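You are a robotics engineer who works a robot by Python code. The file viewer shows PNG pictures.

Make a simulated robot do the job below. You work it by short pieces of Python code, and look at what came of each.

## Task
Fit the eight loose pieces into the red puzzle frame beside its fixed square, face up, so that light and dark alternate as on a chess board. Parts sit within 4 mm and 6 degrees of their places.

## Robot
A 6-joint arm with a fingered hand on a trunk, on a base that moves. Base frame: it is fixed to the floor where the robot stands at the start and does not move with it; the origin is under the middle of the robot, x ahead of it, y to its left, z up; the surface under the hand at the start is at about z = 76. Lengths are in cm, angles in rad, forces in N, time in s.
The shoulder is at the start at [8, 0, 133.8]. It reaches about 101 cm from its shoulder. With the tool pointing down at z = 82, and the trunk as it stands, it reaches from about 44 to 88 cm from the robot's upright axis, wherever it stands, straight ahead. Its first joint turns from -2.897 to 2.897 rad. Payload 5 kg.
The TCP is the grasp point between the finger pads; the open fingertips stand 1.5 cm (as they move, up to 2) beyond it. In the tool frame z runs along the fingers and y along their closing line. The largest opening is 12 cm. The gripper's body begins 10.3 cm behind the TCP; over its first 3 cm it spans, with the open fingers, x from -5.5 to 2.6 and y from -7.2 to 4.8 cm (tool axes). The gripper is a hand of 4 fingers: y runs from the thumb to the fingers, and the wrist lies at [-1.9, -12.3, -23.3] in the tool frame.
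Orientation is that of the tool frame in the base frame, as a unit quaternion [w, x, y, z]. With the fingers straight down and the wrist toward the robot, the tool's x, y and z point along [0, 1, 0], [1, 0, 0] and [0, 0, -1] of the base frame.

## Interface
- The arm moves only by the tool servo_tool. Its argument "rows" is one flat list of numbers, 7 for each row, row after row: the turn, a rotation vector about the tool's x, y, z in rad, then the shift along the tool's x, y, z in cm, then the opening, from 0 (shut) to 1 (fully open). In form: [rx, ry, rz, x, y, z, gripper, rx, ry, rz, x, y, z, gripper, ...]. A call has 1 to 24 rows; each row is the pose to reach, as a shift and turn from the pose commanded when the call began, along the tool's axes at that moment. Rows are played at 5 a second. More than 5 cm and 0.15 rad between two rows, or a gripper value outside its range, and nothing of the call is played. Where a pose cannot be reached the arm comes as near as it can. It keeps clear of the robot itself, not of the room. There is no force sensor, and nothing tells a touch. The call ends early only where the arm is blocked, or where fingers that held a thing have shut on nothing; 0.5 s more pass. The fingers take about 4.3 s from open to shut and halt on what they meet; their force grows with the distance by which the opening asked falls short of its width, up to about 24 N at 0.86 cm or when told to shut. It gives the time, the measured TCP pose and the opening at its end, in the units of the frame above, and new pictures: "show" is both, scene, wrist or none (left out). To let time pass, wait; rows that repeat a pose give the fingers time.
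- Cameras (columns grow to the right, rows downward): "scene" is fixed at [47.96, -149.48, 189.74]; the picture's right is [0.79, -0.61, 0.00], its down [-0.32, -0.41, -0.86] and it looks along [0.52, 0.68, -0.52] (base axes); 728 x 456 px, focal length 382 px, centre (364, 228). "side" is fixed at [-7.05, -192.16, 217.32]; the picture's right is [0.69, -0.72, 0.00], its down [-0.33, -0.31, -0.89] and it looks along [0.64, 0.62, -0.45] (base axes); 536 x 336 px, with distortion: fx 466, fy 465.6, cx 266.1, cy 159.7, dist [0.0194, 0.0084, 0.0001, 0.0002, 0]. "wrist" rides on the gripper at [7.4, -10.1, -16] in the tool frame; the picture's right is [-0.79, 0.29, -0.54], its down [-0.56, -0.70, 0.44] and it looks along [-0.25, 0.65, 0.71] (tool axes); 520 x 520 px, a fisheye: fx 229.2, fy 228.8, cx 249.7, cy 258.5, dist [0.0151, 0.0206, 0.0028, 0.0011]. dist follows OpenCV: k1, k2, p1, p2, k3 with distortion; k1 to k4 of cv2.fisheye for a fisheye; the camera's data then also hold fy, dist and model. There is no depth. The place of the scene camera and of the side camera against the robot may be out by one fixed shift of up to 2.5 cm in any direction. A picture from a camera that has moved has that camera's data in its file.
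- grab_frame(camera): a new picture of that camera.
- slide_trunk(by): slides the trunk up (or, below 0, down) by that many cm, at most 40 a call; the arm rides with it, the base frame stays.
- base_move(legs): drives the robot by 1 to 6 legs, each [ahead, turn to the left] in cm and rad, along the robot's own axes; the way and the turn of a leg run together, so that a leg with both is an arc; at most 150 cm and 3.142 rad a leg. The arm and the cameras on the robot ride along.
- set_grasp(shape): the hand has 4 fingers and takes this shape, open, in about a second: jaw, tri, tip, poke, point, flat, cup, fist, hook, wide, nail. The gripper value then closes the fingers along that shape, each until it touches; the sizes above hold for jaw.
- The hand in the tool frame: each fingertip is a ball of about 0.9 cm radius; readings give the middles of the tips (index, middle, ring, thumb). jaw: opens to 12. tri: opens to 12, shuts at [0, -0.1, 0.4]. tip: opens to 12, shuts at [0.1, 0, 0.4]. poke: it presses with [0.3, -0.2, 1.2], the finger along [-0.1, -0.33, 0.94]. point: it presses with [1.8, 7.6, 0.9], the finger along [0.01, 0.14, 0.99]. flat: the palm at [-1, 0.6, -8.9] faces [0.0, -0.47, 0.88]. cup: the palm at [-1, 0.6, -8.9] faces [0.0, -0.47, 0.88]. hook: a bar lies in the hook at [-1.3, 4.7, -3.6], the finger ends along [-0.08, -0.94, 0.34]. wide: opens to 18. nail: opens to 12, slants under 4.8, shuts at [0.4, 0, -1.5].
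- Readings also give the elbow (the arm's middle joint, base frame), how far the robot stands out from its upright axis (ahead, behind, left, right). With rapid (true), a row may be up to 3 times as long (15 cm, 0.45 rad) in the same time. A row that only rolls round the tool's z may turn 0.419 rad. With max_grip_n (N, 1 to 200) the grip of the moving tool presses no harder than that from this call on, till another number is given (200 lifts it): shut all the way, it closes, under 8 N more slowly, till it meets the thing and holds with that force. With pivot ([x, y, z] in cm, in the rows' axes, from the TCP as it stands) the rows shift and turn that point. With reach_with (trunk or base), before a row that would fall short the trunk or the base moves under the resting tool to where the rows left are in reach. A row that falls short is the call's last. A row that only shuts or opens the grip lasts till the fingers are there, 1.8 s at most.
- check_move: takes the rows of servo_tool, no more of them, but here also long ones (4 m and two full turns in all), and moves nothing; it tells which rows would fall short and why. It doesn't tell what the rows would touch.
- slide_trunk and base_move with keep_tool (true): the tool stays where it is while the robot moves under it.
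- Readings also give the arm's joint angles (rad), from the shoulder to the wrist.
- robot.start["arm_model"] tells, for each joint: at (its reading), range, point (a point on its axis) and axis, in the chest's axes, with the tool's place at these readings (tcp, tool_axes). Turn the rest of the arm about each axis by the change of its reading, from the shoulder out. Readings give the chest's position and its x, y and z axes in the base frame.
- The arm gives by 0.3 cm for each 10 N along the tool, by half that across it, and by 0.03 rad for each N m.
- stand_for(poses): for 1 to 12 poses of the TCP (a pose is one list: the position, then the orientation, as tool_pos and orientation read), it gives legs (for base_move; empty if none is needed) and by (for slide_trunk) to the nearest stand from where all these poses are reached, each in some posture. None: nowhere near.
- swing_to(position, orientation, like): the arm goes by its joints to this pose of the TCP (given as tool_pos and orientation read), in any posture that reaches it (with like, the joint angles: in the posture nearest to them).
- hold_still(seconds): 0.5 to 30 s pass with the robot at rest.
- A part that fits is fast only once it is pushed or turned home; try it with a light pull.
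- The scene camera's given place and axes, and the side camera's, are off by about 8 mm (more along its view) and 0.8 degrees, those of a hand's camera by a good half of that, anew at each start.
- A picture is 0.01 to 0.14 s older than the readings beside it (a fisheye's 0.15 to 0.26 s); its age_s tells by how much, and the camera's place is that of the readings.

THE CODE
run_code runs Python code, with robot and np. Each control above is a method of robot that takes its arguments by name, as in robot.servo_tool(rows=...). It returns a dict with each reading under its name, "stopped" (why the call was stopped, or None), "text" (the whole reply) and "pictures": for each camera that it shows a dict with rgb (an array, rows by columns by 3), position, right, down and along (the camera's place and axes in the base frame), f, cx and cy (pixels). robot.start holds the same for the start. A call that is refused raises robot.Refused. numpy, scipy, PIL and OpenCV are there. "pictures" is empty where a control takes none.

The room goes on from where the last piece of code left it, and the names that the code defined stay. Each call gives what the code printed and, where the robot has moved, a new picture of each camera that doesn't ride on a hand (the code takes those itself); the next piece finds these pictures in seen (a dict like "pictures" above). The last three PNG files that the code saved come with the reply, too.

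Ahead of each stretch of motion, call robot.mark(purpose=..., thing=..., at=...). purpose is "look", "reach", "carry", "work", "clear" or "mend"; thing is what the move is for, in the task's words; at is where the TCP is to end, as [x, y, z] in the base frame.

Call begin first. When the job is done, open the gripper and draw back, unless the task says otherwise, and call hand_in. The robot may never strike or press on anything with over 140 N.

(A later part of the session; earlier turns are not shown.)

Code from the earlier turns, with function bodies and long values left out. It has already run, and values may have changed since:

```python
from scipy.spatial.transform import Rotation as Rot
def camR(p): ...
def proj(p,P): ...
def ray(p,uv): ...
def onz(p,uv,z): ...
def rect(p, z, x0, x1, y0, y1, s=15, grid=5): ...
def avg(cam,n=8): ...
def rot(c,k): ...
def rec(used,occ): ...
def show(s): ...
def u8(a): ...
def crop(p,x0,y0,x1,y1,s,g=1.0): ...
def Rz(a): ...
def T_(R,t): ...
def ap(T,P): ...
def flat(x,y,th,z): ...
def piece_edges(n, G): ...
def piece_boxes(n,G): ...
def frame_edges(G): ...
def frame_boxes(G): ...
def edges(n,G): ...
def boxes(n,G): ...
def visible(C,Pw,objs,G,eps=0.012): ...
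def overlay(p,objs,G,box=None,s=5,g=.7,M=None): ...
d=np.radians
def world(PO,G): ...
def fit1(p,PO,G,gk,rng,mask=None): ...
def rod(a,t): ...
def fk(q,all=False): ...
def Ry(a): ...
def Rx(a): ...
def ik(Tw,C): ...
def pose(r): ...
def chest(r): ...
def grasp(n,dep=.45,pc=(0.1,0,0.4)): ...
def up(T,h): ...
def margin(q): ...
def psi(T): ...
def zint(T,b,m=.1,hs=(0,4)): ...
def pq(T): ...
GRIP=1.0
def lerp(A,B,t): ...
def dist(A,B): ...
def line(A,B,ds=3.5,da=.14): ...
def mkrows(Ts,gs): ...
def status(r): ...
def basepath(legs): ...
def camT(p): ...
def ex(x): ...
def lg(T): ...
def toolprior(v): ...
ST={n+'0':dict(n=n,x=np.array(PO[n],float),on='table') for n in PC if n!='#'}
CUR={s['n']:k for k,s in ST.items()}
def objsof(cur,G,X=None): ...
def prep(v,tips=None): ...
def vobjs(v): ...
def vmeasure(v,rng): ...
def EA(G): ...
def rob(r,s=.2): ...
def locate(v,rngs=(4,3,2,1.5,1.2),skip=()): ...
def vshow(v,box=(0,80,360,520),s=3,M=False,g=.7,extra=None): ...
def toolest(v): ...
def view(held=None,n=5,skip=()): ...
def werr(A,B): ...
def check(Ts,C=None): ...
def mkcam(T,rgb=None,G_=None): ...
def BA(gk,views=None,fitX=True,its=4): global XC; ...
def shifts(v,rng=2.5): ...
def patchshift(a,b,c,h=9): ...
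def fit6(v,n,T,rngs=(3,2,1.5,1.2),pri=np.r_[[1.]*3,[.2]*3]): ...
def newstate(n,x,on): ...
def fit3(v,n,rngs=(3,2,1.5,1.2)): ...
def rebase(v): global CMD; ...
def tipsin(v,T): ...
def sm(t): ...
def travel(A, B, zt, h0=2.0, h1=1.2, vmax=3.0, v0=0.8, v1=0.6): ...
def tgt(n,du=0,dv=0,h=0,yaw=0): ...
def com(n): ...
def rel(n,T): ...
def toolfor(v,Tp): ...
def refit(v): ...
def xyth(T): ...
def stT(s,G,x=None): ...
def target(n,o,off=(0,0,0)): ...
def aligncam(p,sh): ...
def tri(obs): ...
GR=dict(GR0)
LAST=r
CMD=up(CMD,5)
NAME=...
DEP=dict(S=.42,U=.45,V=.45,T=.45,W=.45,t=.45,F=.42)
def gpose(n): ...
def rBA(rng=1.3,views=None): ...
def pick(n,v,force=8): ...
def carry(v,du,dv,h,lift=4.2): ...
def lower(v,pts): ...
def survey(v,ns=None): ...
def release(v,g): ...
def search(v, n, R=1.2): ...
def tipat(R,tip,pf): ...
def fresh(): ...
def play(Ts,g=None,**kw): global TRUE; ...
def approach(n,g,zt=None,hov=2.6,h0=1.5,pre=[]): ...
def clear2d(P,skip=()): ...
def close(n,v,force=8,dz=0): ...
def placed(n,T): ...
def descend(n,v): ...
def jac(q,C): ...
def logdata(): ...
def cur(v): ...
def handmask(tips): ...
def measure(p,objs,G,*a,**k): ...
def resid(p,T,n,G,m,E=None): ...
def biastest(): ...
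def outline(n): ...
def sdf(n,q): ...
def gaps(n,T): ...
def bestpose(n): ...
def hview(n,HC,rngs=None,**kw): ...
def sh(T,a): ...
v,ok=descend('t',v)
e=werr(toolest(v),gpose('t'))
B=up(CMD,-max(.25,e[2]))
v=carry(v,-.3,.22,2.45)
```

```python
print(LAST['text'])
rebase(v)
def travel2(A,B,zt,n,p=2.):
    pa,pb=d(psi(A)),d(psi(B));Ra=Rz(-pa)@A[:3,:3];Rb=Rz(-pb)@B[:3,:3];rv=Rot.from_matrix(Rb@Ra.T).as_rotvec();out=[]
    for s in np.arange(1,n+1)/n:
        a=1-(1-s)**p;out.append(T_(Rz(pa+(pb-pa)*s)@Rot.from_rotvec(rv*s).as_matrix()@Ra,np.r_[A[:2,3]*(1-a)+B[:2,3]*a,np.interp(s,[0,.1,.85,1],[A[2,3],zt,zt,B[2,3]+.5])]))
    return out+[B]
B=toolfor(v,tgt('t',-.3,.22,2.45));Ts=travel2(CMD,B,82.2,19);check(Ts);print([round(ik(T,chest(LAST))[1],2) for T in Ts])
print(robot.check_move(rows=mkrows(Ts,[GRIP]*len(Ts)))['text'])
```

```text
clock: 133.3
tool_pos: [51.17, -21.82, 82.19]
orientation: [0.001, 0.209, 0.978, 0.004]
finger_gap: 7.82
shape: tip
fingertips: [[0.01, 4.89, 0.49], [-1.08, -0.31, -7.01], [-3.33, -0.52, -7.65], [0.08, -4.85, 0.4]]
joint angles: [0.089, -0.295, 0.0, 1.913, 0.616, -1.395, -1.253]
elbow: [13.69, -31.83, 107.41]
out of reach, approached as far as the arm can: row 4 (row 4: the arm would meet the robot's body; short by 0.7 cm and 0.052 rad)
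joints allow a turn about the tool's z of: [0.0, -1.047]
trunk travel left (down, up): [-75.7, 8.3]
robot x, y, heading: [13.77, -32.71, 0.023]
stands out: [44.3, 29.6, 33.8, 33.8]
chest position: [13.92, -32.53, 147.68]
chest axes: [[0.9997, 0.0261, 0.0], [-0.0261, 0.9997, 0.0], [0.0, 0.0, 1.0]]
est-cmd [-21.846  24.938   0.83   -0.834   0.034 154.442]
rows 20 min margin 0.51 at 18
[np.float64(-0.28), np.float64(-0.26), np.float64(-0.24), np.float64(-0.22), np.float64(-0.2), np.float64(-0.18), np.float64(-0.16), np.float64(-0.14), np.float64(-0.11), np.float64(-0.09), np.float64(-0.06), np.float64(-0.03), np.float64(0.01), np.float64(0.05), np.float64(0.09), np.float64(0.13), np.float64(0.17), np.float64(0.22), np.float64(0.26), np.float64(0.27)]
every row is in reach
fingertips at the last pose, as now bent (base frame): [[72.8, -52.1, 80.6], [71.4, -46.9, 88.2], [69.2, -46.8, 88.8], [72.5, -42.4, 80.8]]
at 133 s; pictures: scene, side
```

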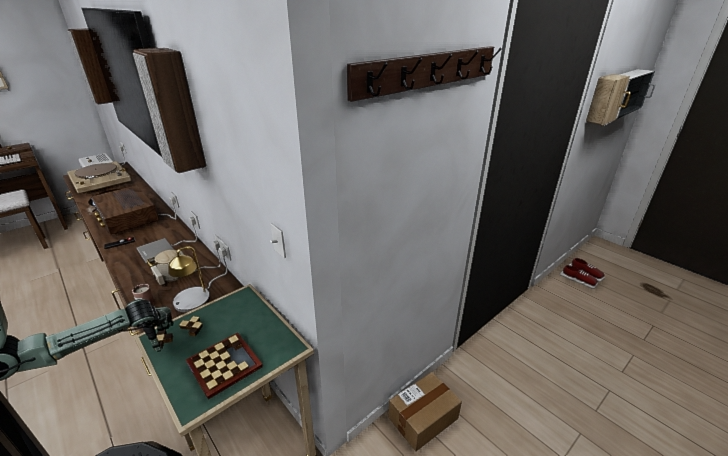

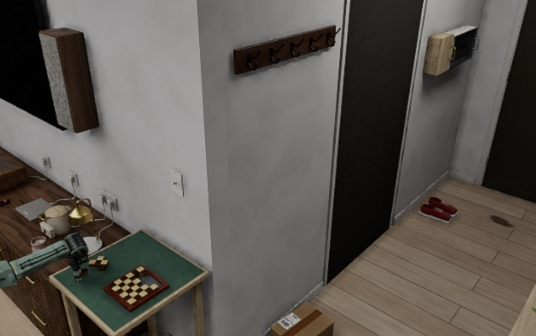

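```python
_play2=play
def play(Ts,g=None,**kw):
    if len(Ts)>4:
        tx=robot.check_move(rows=mkrows(Ts[:24],[GRIP]*len(Ts[:24])))['text'];assert 'every row is in reach' in tx,tx
    r=_play2(Ts,g,**kw);assert 'out of reach' not in r['text'],r['text'];return r
robot.mark(purpose='carry',thing=NAME['t'],at=toolfor(v,tgt('t',0,0,.6))[:3,3].tolist())
play(Ts)
v,T=hview('t',v['HC']);print('rel',cur(v),'tool-cmd',werr(toolest(v),CMD));shifts(v);print(tipsin(v,T),gaps('t',T))
vshow(v,(0,60,440,520)).save('a.png');vshow(v,(150,220,320,420),6).save('b.png')
```

```text
t 137.9 stopped None pos [ 72.55 -47.27  81.04] psi -88.05 meas-cmd [-0.322 -0.696 -0.11 ] [-0.312  0.04  -0.668] 
 gap 7.86 tips [0.01, 4.89, 0.49] [0.08, -4.85, 0.4] q [0.084, 0.267, 0.0, 1.267, -0.642, -1.482, 1.525] chest [13.93, -32.53, 147.68] [13.76, -32.71, 0.023]
locate (513, np.float64(0.11001622646226764))
held t [(105, 0.11), (104, 0.11), (104, 0.11)] sd [0.027 0.017 0.046] [0.304 0.498 0.18 ] 
 slip [-0.036  0.005  0.001  0.78   0.097  0.102]
rel [ 0.322 -0.137  2.346 -0.089  0.573 -0.592] tool-cmd [-0.29  -0.653 -0.106 -0.211  0.012 -0.694]
frame@221,389:(-0.16,-0.07) S@318,389:(0.07,0.07) U@210,430:(0.09,0.04) V@300,449:(-0.00,0.02) T@279,421:(0.08,0.04) #@309,464:(-0.17,-0.16) t@232,305:(-0.01,0.04)
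[[-4.795  0.45  -0.678]
 [ 4.945  0.385 -0.649]] {'W': -0.215, 'frame': -0.224}
at 138 s; pictures: scene, side, a.png, b.png
```

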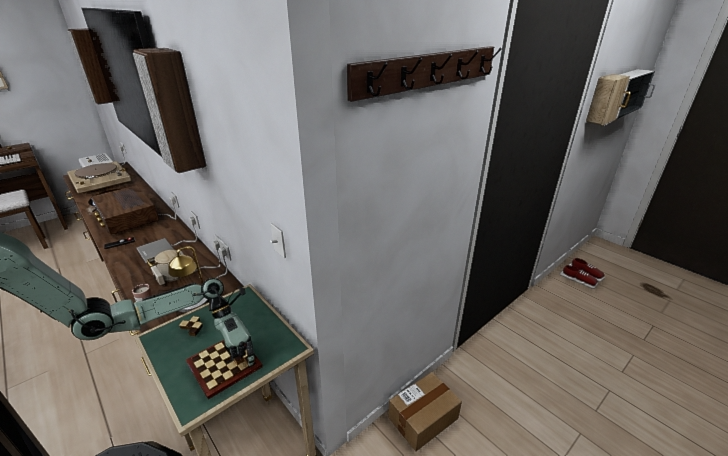

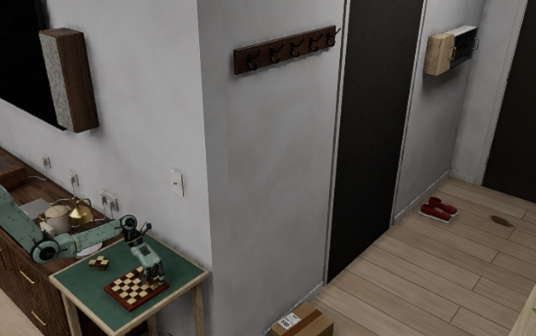

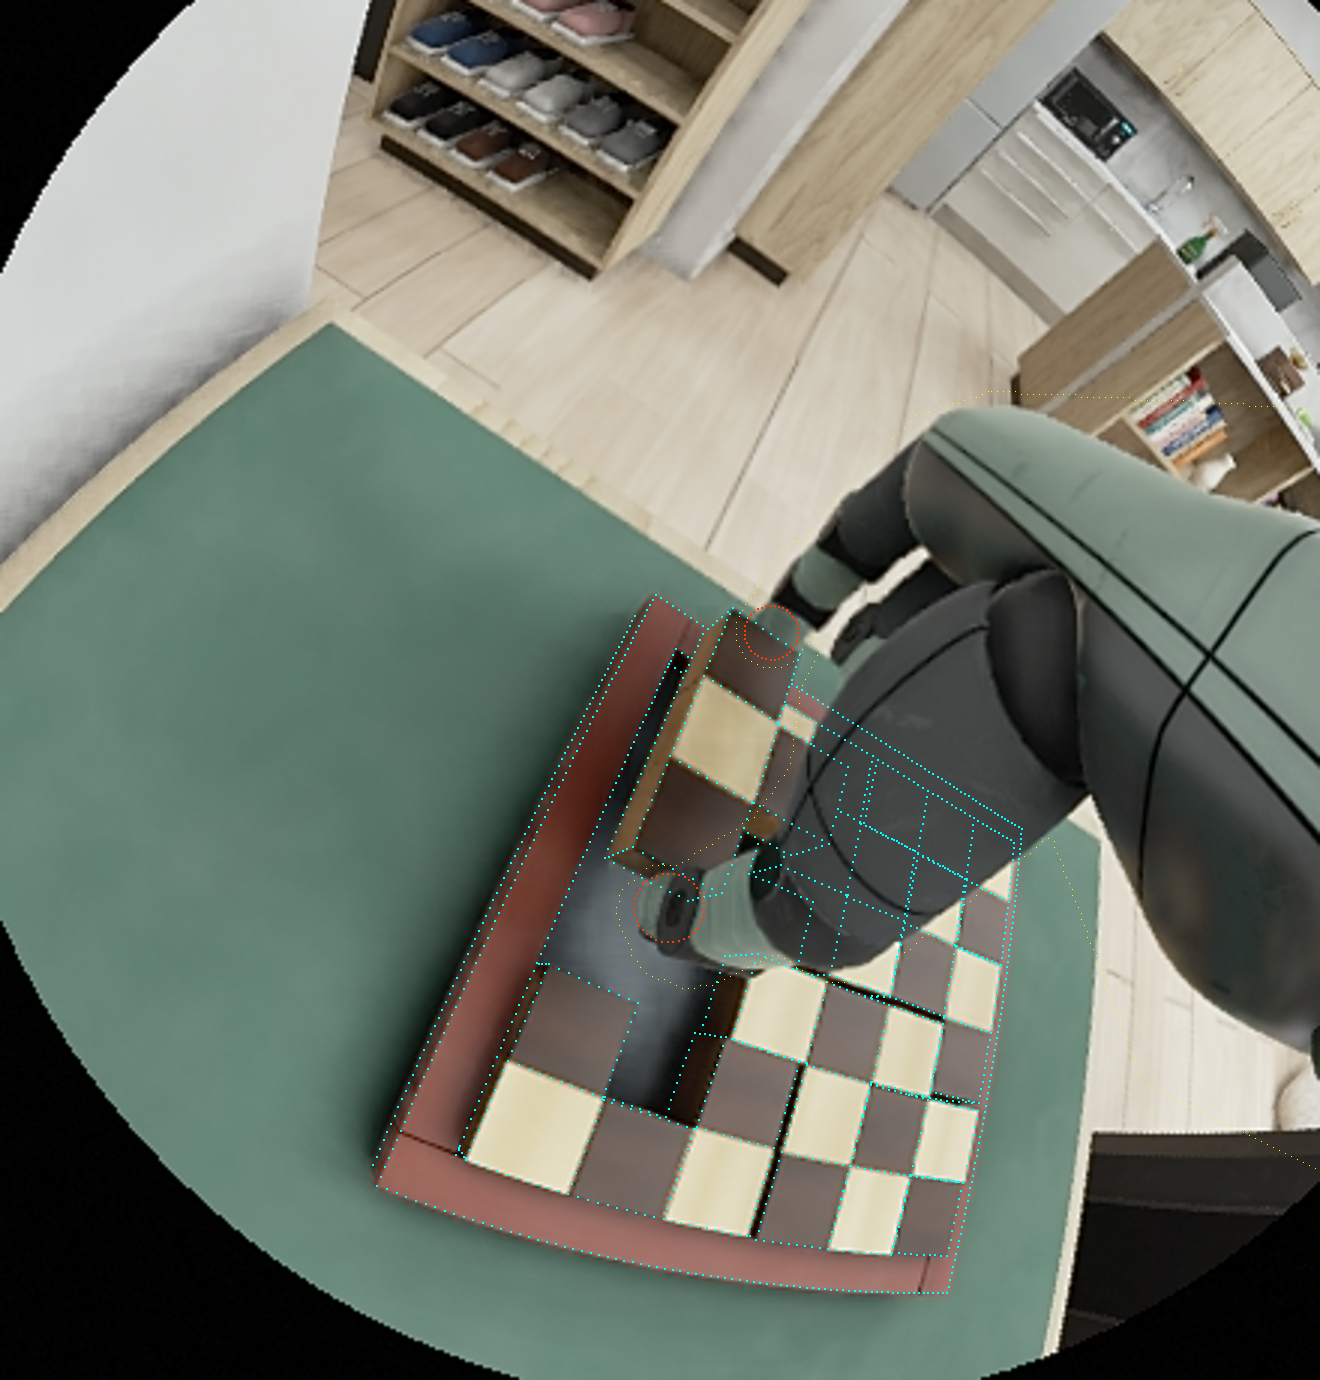

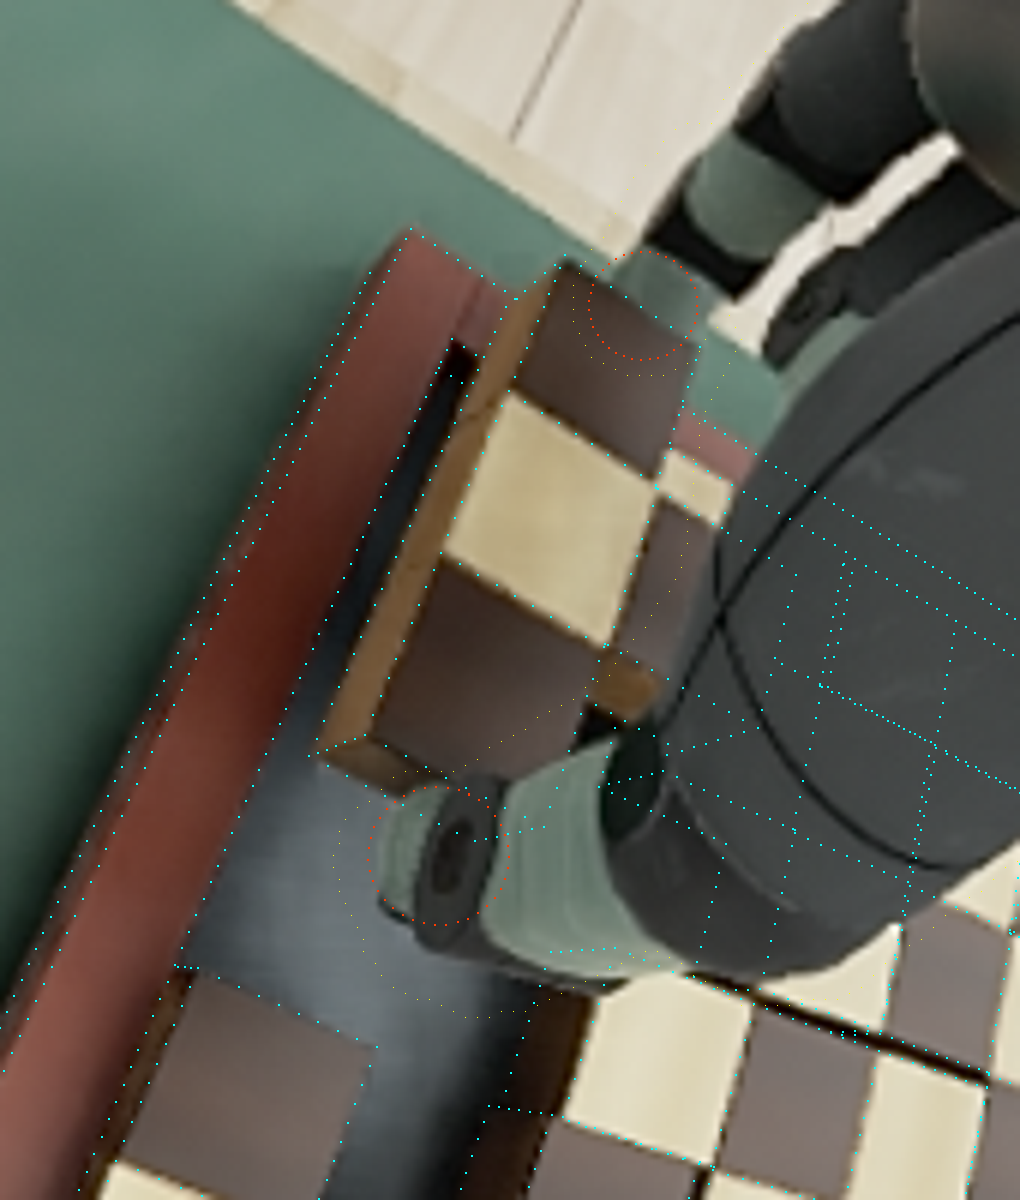

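```python
v=lower(v,[(-.2,.2,2.3),(-.3,.27,2.0),(-.3,.27,1.55),(-.15,.12,1.32),(.02,-.02,1.27)]);print(gaps('t',v['C']@v['HC']))
```

```text
est-cmd [-0.29  -0.653 -0.106 -0.211  0.012 -0.694]
t 139.4 stopped None pos [ 72.82 -46.76  80.13] psi -87.48 meas-cmd [0.136 0.151 0.163] [ 0.357 -0.203  0.007] 
 gap 7.86 tips [0.01, 4.89, 0.49] [0.07, -4.88, 0.39] q [0.073, 0.271, 0.0, 1.232, -0.649, -1.452, 1.55] chest [13.94, -32.53, 147.68] [13.77, -32.71, 0.023]
locate (527, np.float64(0.13594575793845637))
held t [(100, 0.1), (100, 0.1), (100, 0.1)] sd [0.034 0.021 0.056] [0.326 0.556 0.189] 
 slip [ 0.077  0.038  0.053  0.244 -0.032 -0.774]
rel [-0.194  0.304  1.449  0.26   0.444 -0.789] tool-cmd [ 0.234  0.173  0.127  0.213 -0.207 -0.015]
frame@214,400:(-0.14,-0.09) L@341,351:(0.08,-0.04) S@326,386:(0.14,0.09) U@221,430:(0.12,0.05) V@311,448:(-0.04,0.06) T@289,420:(0.13,0.05) #@317,462:(-0.29,-0.11) t@231,305:(-0.01,0.02)
{'W': 0.255, 'frame': -0.256}
at 139 s; pictures: scene, side, a.png
```

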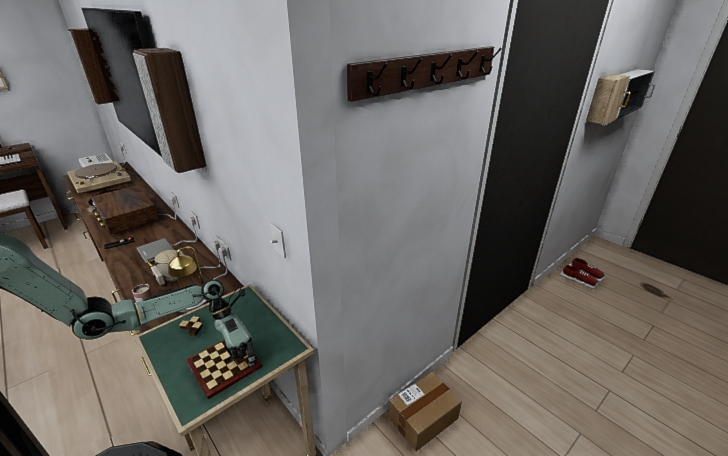

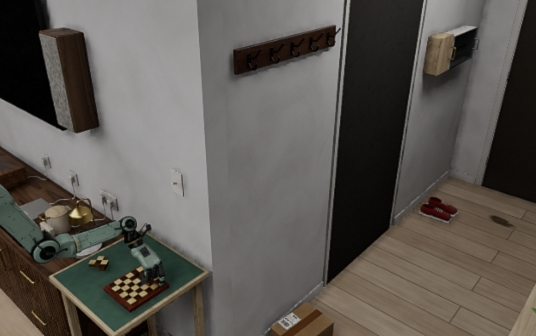

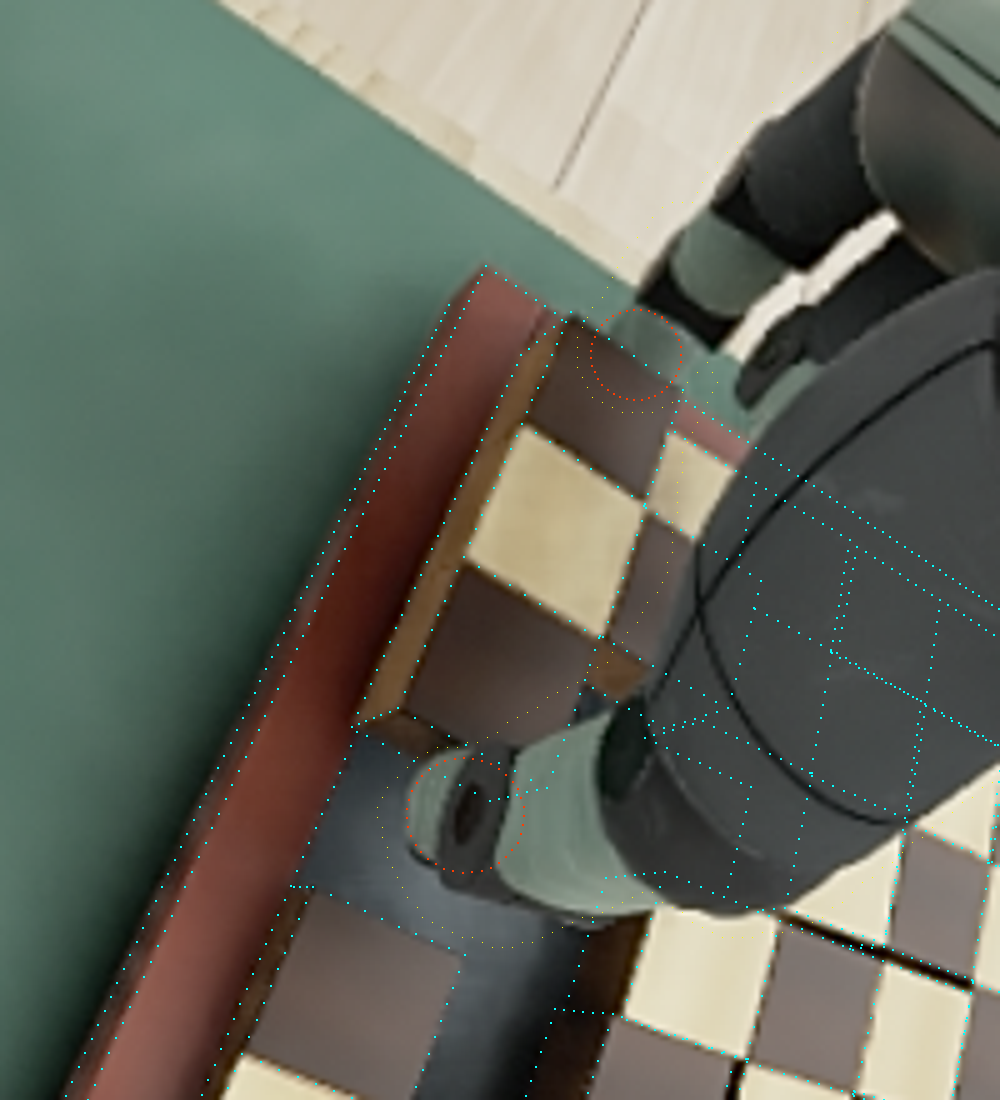

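```python
fresh();v=lower(v,[(-.06,.1,1.33),(.03,-.07,1.25)]);g_=gaps('t',v['C']@v['HC']);print(g_)
if g_['frame']>.04:
    v=lower(v,[(.02,-.04,.95),(.02,-.03,.7)]);print(gaps('t',v['C']@v['HC']))
```

```text
est-cmd [ 0.234  0.173  0.127  0.213 -0.207 -0.015]
t 140.1 stopped None pos [ 72.53 -47.06  79.83] psi -87.14 meas-cmd [-0.026 -0.09  -0.065] [ 0.13   0.097 -0.428] 
 gap 7.87 tips [0.01, 4.89, 0.49] [0.07, -4.88, 0.39] q [0.075, 0.262, 0.0, 1.236, -0.656, -1.445, 1.541] chest [13.93, -32.53, 147.68] [13.77, -32.71, 0.023]
locate (520, np.float64(0.12527652807784856))
held t [(72, 0.1), (72, 0.09), (72, 0.08)] sd [0.064 0.041 0.104] [0.784 0.694 0.25 ] 
 slip [-0.004 -0.001  0.018  0.169 -0.557 -0.149]
rel [ 0.051 -0.013  1.202  0.471  0.263 -0.384] tool-cmd [ 0.054 -0.025 -0.059  0.113  0.098 -0.236]
frame@208,399:(-0.17,-0.04) L@341,353:(0.15,-0.03) S@325,387:(0.11,0.06) U@216,430:(0.06,0.01) V@309,451:(-0.06,0.02) T@287,422:(0.06,0.02) #@316,464:(-0.28,-0.13) t@237,304:(0.00,0.01)
{'W': 0.006, 'frame': 0.048}
est-cmd [ 0.054 -0.025 -0.059  0.113  0.098 -0.236]
t 140.8 stopped None pos [ 72.45 -47.16  79.54] psi -86.68 meas-cmd [-0.147 -0.2    0.208] [-0.28  -0.245 -0.119] 
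 gap 7.59 tips [0.05, 4.83, 0.45] [0.15, -4.87, 0.25] q [0.073, 0.264, 0.0, 1.218, -0.665, -1.433, 1.543] chest [13.91, -32.49, 147.68] [13.77, -32.71, 0.023]
locate (531, np.float64(0.12374467358588709))
held t [(95, 0.1), (95, 0.1), (95, 0.09)] sd [0.04  0.024 0.065] [0.379 0.662 0.221] 
 slip [-0.005 -0.012 -0.065 -0.319  0.93  -0.196]
rel [ 0.1   -0.137  0.979 -0.678 -0.455 -0.109] tool-cmd [-0.087 -0.067  0.333 -0.166 -0.272  0.084]
frame@209,393:(-0.15,-0.06) L@340,353:(0.04,-0.03) S@326,388:(0.12,0.01) U@215,432:(0.07,0.04) V@309,453:(-0.04,0.02) T@287,422:(0.10,0.02) #@316,466:(-0.22,-0.15) t@232,305:(-0.01,0.01)
{'W': -0.12, 'frame': -0.004}
at 141 s; pictures: scene, side, a.png
```

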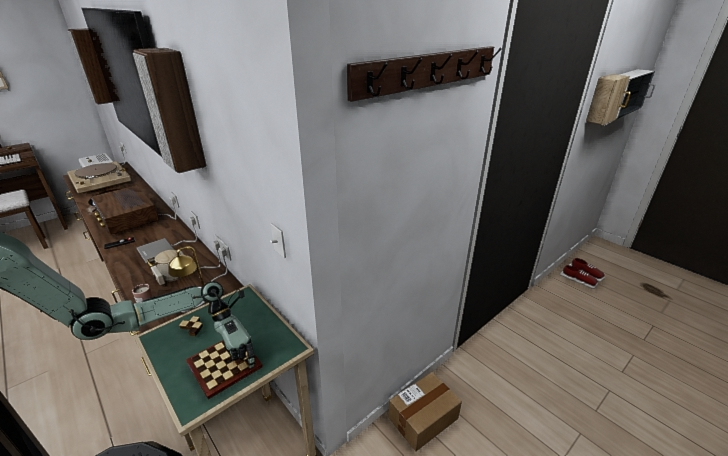

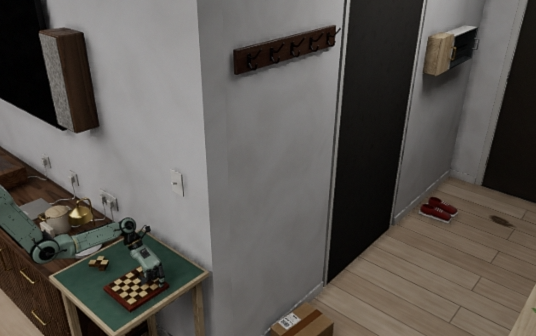

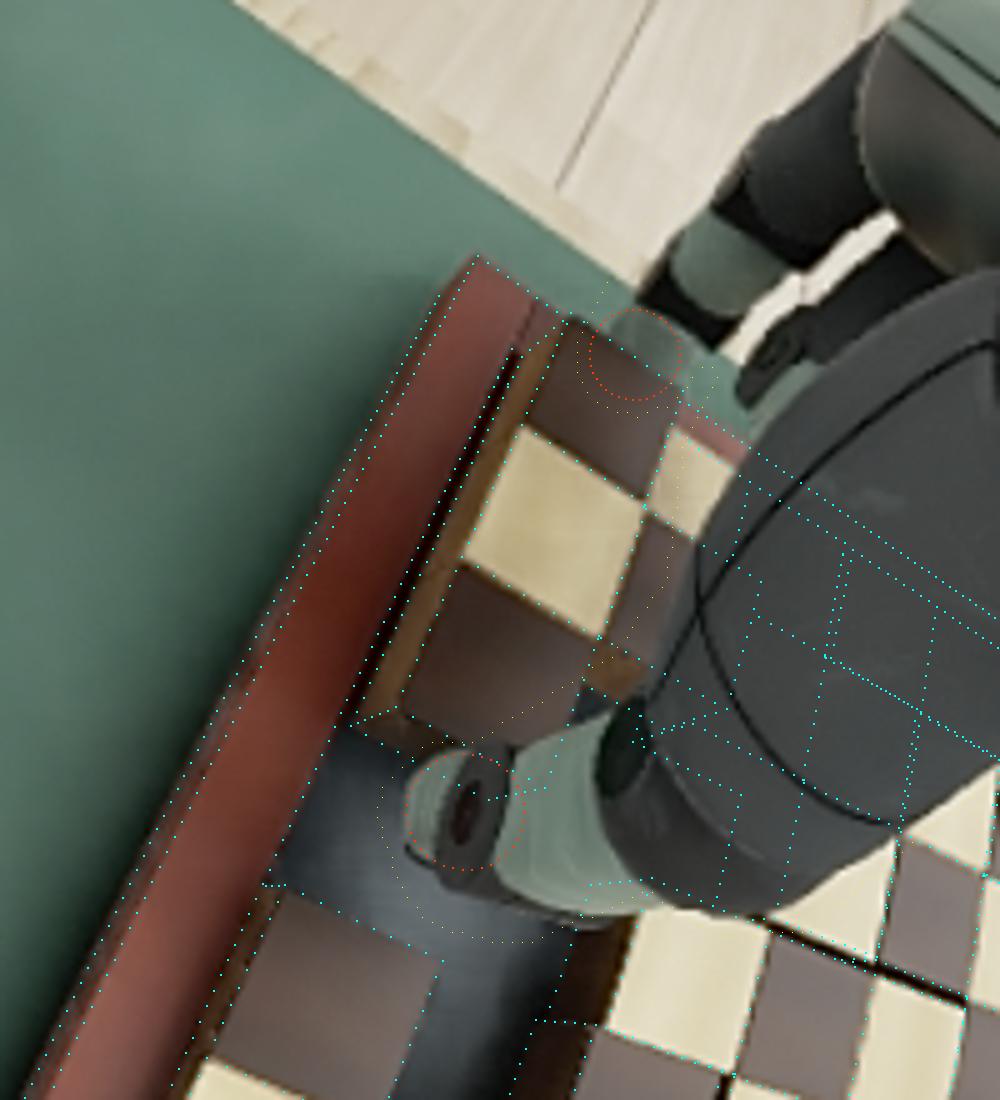

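```python
Ts=[sh(CMD,[0,.02,.38]),sh(CMD,[-.22,.08,.42]),sh(CMD,[-.25,.09,.2]),sh(CMD,[-.25,.09,0])]
robot.mark(purpose='mend',thing=NAME['t'],at=Ts[-1][:3,3].tolist())
play(Ts);fresh();ST[CUR['W']]['x']=xyth(tgt('W',.07,-.12))
v,T=hview('t',v['HC']);print('rel',cur(v),'tool-cmd',werr(toolest(v),CMD));print(tipsin(v,T),gaps('t',T))
vshow(v,(130,200,330,420),5).save('a.png')
```

```text
t 142.0 stopped None pos [ 72.32 -47.03  79.36] psi -86.68 meas-cmd [-0.356 -0.323  0.028] [-0.169 -0.127 -0.12 ] 
 gap 7.58 tips [0.0, 4.97, 0.51] [-0.02, -4.84, 0.34] q [0.07, 0.265, 0.0, 1.213, -0.665, -1.433, 1.548] chest [13.93, -32.54, 147.68] [13.76, -32.71, 0.023]
locate (516, np.float64(0.1307396738628326))
held t [(86, 0.11), (89, 0.1), (89, 0.1)] sd [0.042 0.028 0.071] [0.465 0.657 0.233] 
 slip [-0.071 -0.005  0.048 -0.318 -0.573  1.025]
rel [-0.025 -0.157  0.822 -0.147 -0.739  0.842] tool-cmd [-0.13  -0.174  0.135 -0.103 -0.239  0.014]
[[-4.895  0.452 -0.769]
 [ 4.916  0.494 -0.62 ]] {'W': 0.042, 'frame': 0.113}
at 142 s; pictures: scene, side, a.png
```

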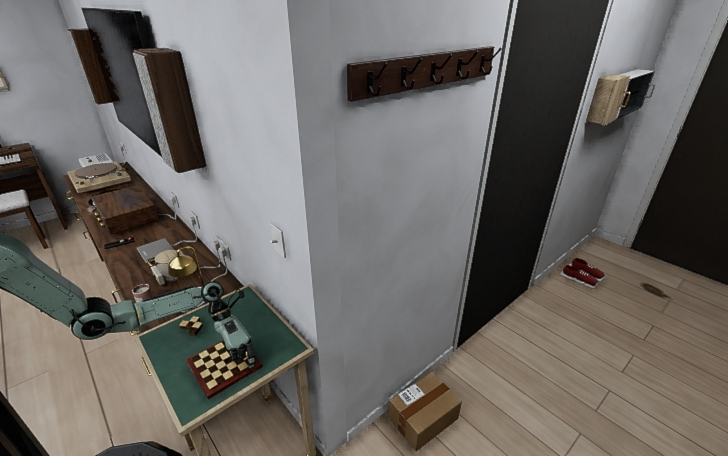

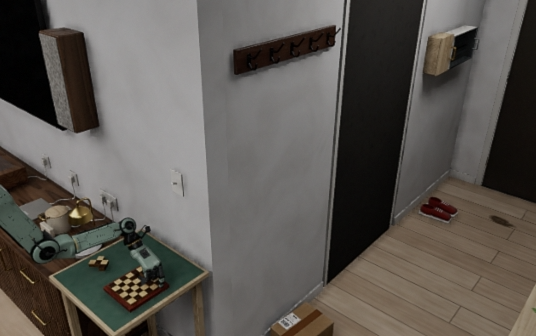

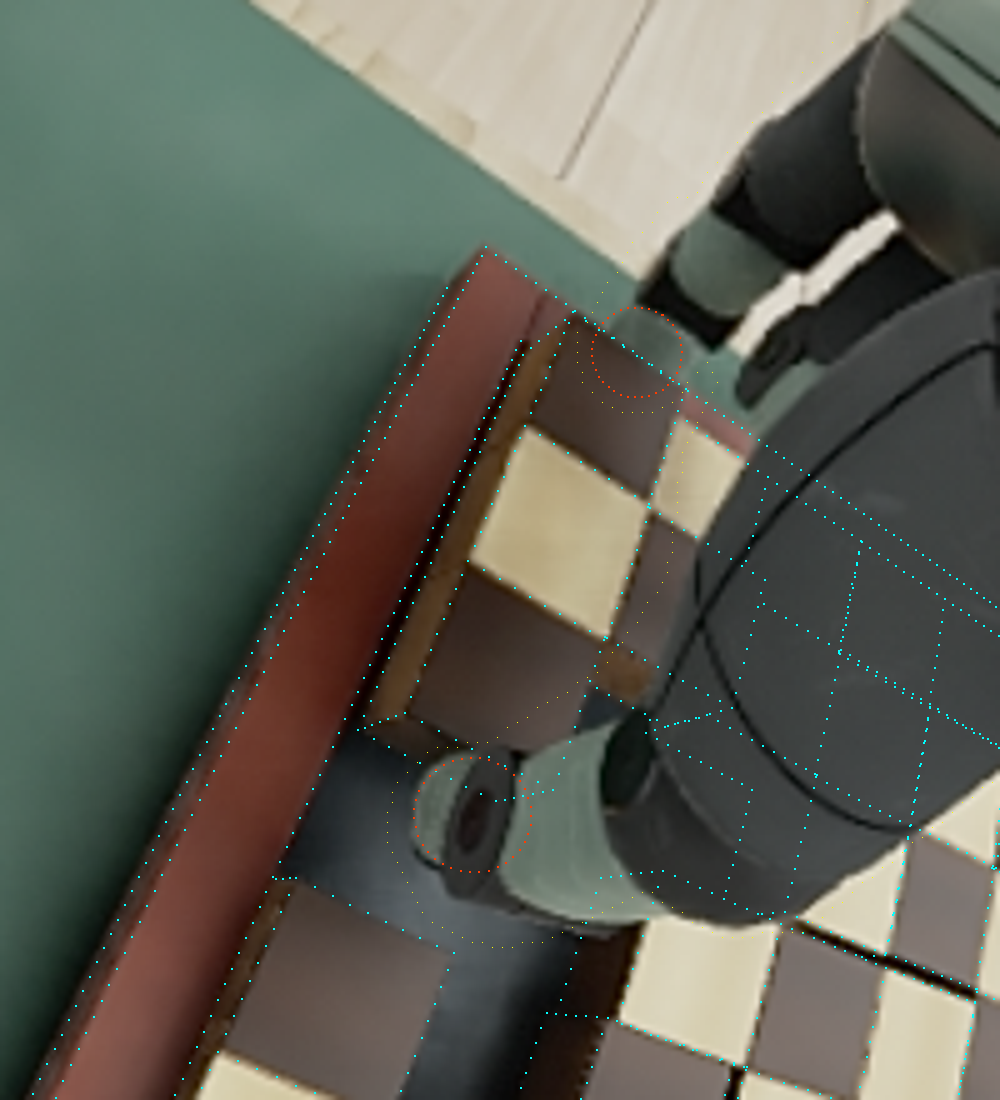

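```python
v=lower(v,[(.05,0,.8),(.12,.1,.8)]);print(gaps('t',v['C']@v['HC']))
if cur(v)[2]<.92:
    v=release(v,.72);survey(v)
```

```text
est-cmd [-0.13  -0.174  0.135 -0.103 -0.239  0.014]
t 142.6 stopped None pos [ 72.66 -46.89  79.36] psi -87.14 meas-cmd [-0.15   0.137 -0.087] [-0.12   0.242  0.253] 
 gap 7.58 tips [0.0, 4.97, 0.51] [0.0, -4.84, 0.28] q [0.077, 0.274, 0.0, 1.204, -0.651, -1.435, 1.546] chest [13.95, -32.55, 147.68] [13.76, -32.71, 0.023]
locate (504, np.float64(0.1305359193088146))
held t [(72, 0.11), (72, 0.11), (72, 0.11)] sd [0.059 0.04  0.099] [0.748 0.696 0.279] 
 slip [ 0.006  0.015  0.026  0.212 -0.465 -0.11 ]
rel [-0.048 -0.092  0.699  0.273 -0.021  0.411] tool-cmd [-0.211  0.144 -0.122 -0.219  0.193  0.522]
frame@206,394:(-0.24,-0.05) L@343,351:(0.17,0.17) S@329,385:(0.15,0.08) U@218,432:(0.08,0.04) V@312,451:(-0.05,0.01) T@291,421:(0.10,-0.01) W@301,374:(-0.00,-0.06) #@318,465:(-0.27,-0.20) t@238,303:(0.03,0.01)
{'W': 0.129, 'frame': 0.151}
t 144.1 stopped None pos [ 72.66 -46.89  79.37] psi -87.14 meas-cmd [-0.15   0.137 -0.077] [-0.12   0.242  0.253] 
 gap 8.48 tips [-0.01, 5.39, 0.57] [0.06, -5.37, 0.26] q [0.077, 0.276, 0.0, 1.204, -0.653, -1.435, 1.546] chest [13.93, -32.53, 147.68] [13.77, -32.71, 0.023]
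locate (514, np.float64(0.1301022488302107))
search [ 0.95 -0.   -0.    0.5 ]
frame@205,394:(-0.14,-0.04) L@344,351:(0.02,-0.13) S@329,385:(0.12,0.08) U@219,432:(0.07,0.06) V@313,452:(-0.06,-0.01) T@291,422:(0.10,0.03) W@287,345:(0.05,0.06) t@235,309:(0.04,0.02) #@319,466:(-0.33,-0.11)
[[-5.339  0.492 -0.153]
 [ 5.422  0.369  0.127]]
L flat [ 0.078 -0.05   0.152] (18, np.float64(0.04)) 6dof [ 0.072 -0.052  0.008  0.115  0.335  0.057] 0.04 sdz 0.71
S flat [ 0.115 -0.056  0.011] (83, np.float64(0.13)) 6dof [-0.535  1.499  1.296  3.308 -1.635  1.603] 0.11 sdz 0.09
U flat [ 0.009  0.056 -0.395] (135, np.float64(0.13)) 6dof [ 0.009  0.066  0.012  0.317  0.337 -0.498] 0.11 sdz 0.05
V flat [-0.072 -0.067  0.106] (81, np.float64(0.1)) 6dof [-0.083 -0.148 -0.059 -0.422  0.724  0.132] 0.09 sdz 0.07
T flat [-0.082 -0.153  0.033] (131, np.float64(0.13)) 6dof [-0.075 -0.214 -0.046 -0.468  0.014 -0.057] 0.10 sdz 0.06
W flat [ 0.065 -0.129  0.031] (30, np.float64(0.07)) 6dof [ 0.069 -0.153 -0.051  0.097  0.591 -0.217] 0.06 sdz 0.08
t flat [0.029 0.025 0.82 ] (67, np.float64(0.11)) 6dof [ 0.095 -0.018 -0.106 -0.05  -0.281  0.938] 0.09 sdz 0.11
at 144 s; pictures: scene, side, a.png
```

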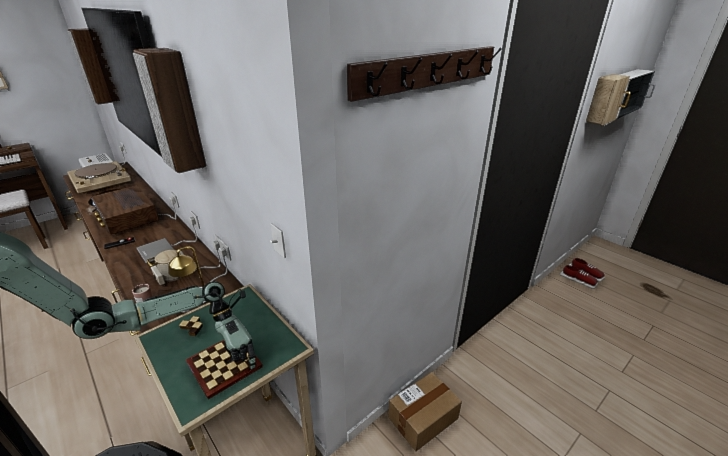

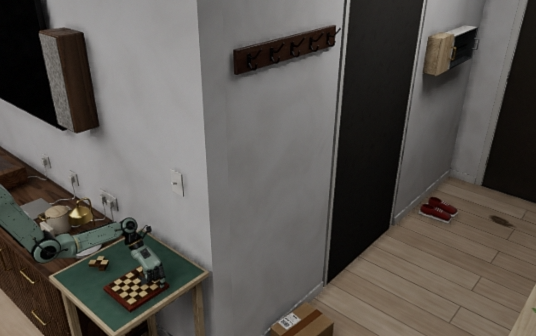

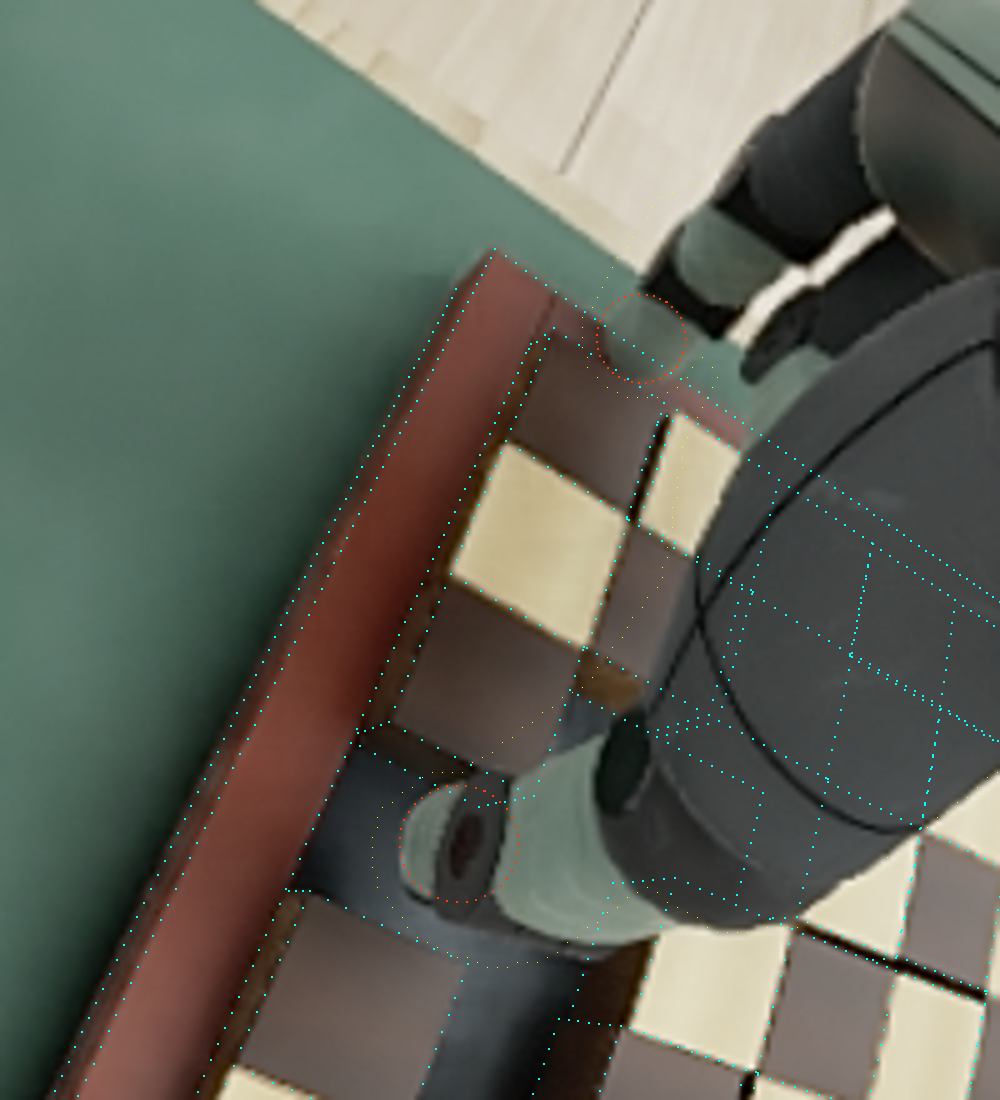

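```python
bestpose('F');rebase(v)
Ts=[sh(CMD,[.2,.6,0]),sh(CMD,[.5,.75,0]),sh(CMD,[.68,.85,-.03])]
robot.mark(purpose='work',thing=NAME['t'],at=Ts[-1][:3,3].tolist())
play(Ts);fresh();ST[CUR['t']]['x']=xyth(tgt('t',.07,.06,0,.3));v=view(skip=('t',));survey(v,['t','U','W']);print(werr(toolest(v),CMD),tipsin(v,vobjs(v)['t']));bestpose('F')
vshow(v,(130,200,330,420),5).save('a.png')
```

```text
best [-0.     0.009 -0.343] {'U': 0.084, 'T': 0.158, 'W': 0.182, 't': 0.076, 'frame': 0.088}
est-cmd [-0.069  0.068 -0.129 -0.049  0.237  0.413]
t 145.2 stopped None pos [ 73.58 -47.56  79.38] psi -87.02 meas-cmd [-0.04   0.041  0.092] [ 0.043  0.008 -0.045] 
 gap 8.56 tips [-0.01, 5.39, 0.57] [-0.17, -5.58, 0.3] q [0.089, 0.302, 0.0, 1.162, -0.653, -1.415, 1.545] chest [13.94, -32.51, 147.68] [13.76, -32.71, 0.023]
locate (542, np.float64(0.13270033047635246))
t flat [0.063 0.058 0.085] (53, np.float64(0.11)) 6dof [ 0.019  0.094  0.057  0.562  0.477 -0.052] 0.09 sdz 0.17
U flat [ 0.007  0.053 -0.401] (136, np.float64(0.16)) 6dof [ 0.016  0.08   0.038  0.38  -0.011 -0.427] 0.15 sdz 0.05
W flat [ 0.073 -0.15   0.015] (32, np.float64(0.08)) 6dof [ 0.037 -0.049  0.068  1.936  0.54   0.475] 0.04 sdz 0.16
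[-0.046  0.04  -0.023  0.002  0.042  0.014] [[-5.94  -0.349 -0.206]
 [ 5.029 -0.1    0.033]]
best [ 0.019  0.002 -0.557] {'U': 0.09, 'T': 0.162, 'W': 0.181, 't': 0.102, 'frame': 0.088}
at 145 s; pictures: scene, side, a.png
```

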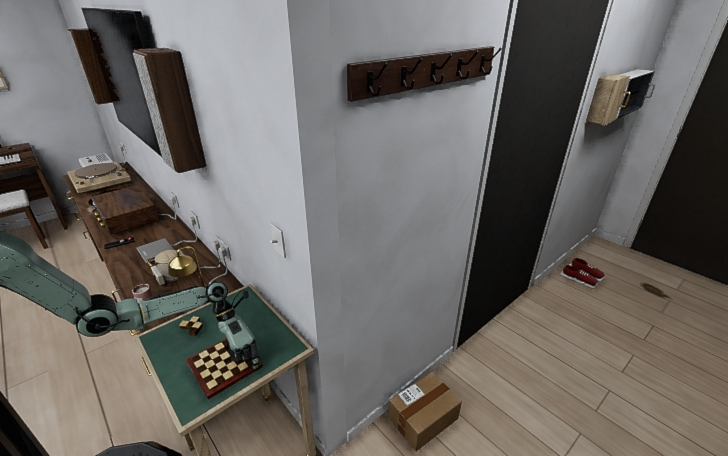

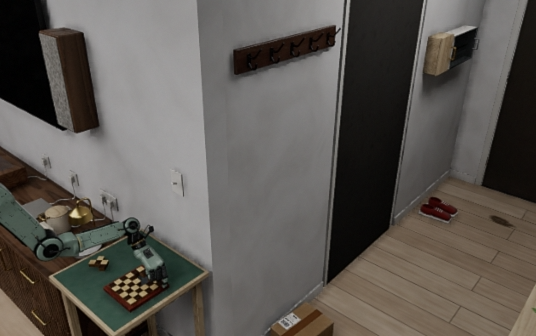

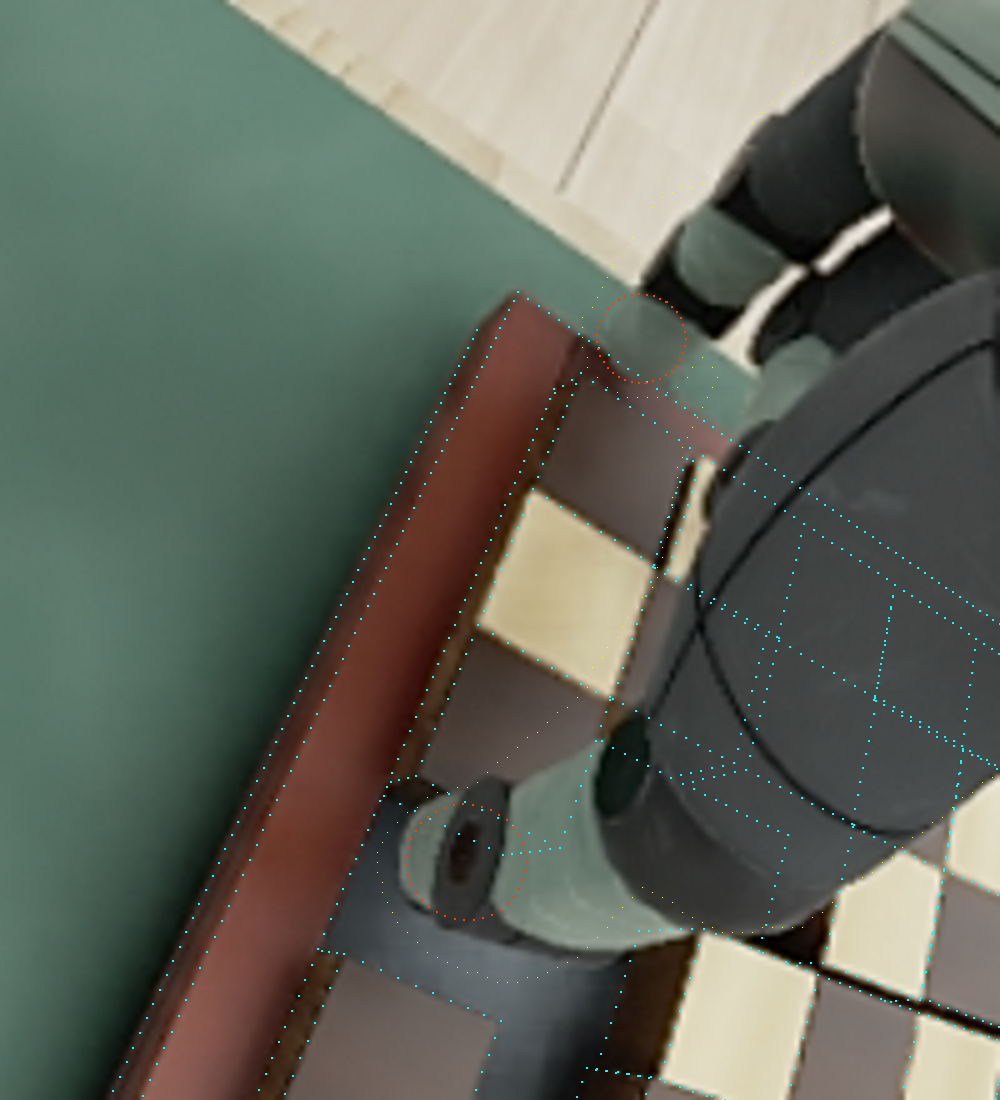

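```python
rebase(v);GR['F']=(0,0,0,0,3);DEP['F']=.36;PCN=(0,-.08,.42)
v=approach('F',.78,zt=CMD[2,3]+3.2,h0=1.2,pre=[sh(CMD,[-.4,0,.5])]);survey(v)
```

```text
est-cmd [-0.046  0.04  -0.023  0.002  0.042  0.014]
rows 13 min margin 0.43 at 10
rows 1 min margin 0.53 at 0
t 148.5 stopped None pos [ 62.55 -16.9   80.78] psi -48.06 meas-cmd [-0.002 -0.272  0.014] [-0.041  0.107 -0.271] 
 gap 9.05 tips [0.0, 5.57, 0.44] [0.03, -5.74, 0.27] q [-0.618, 0.024, 0.0, 1.574, -0.642, -1.541, 1.484] chest [13.91, -32.52, 147.68] [13.76, -32.71, 0.023]
locate (131, np.float64(0.07511374248173276))
F@217,314:(0.03,0.01) frame@284,210:(0.06,0.08)
tool-cmd [ 0.009 -0.142  0.029 -0.02   0.123 -0.203]
[[ 5.761 -0.109  2.243]
 [-5.549 -0.039  2.426]]
L not seen
S not seen
U not seen
V not seen
T not seen
W not seen
t not seen
at 148 s; pictures: scene, side, a.png
```

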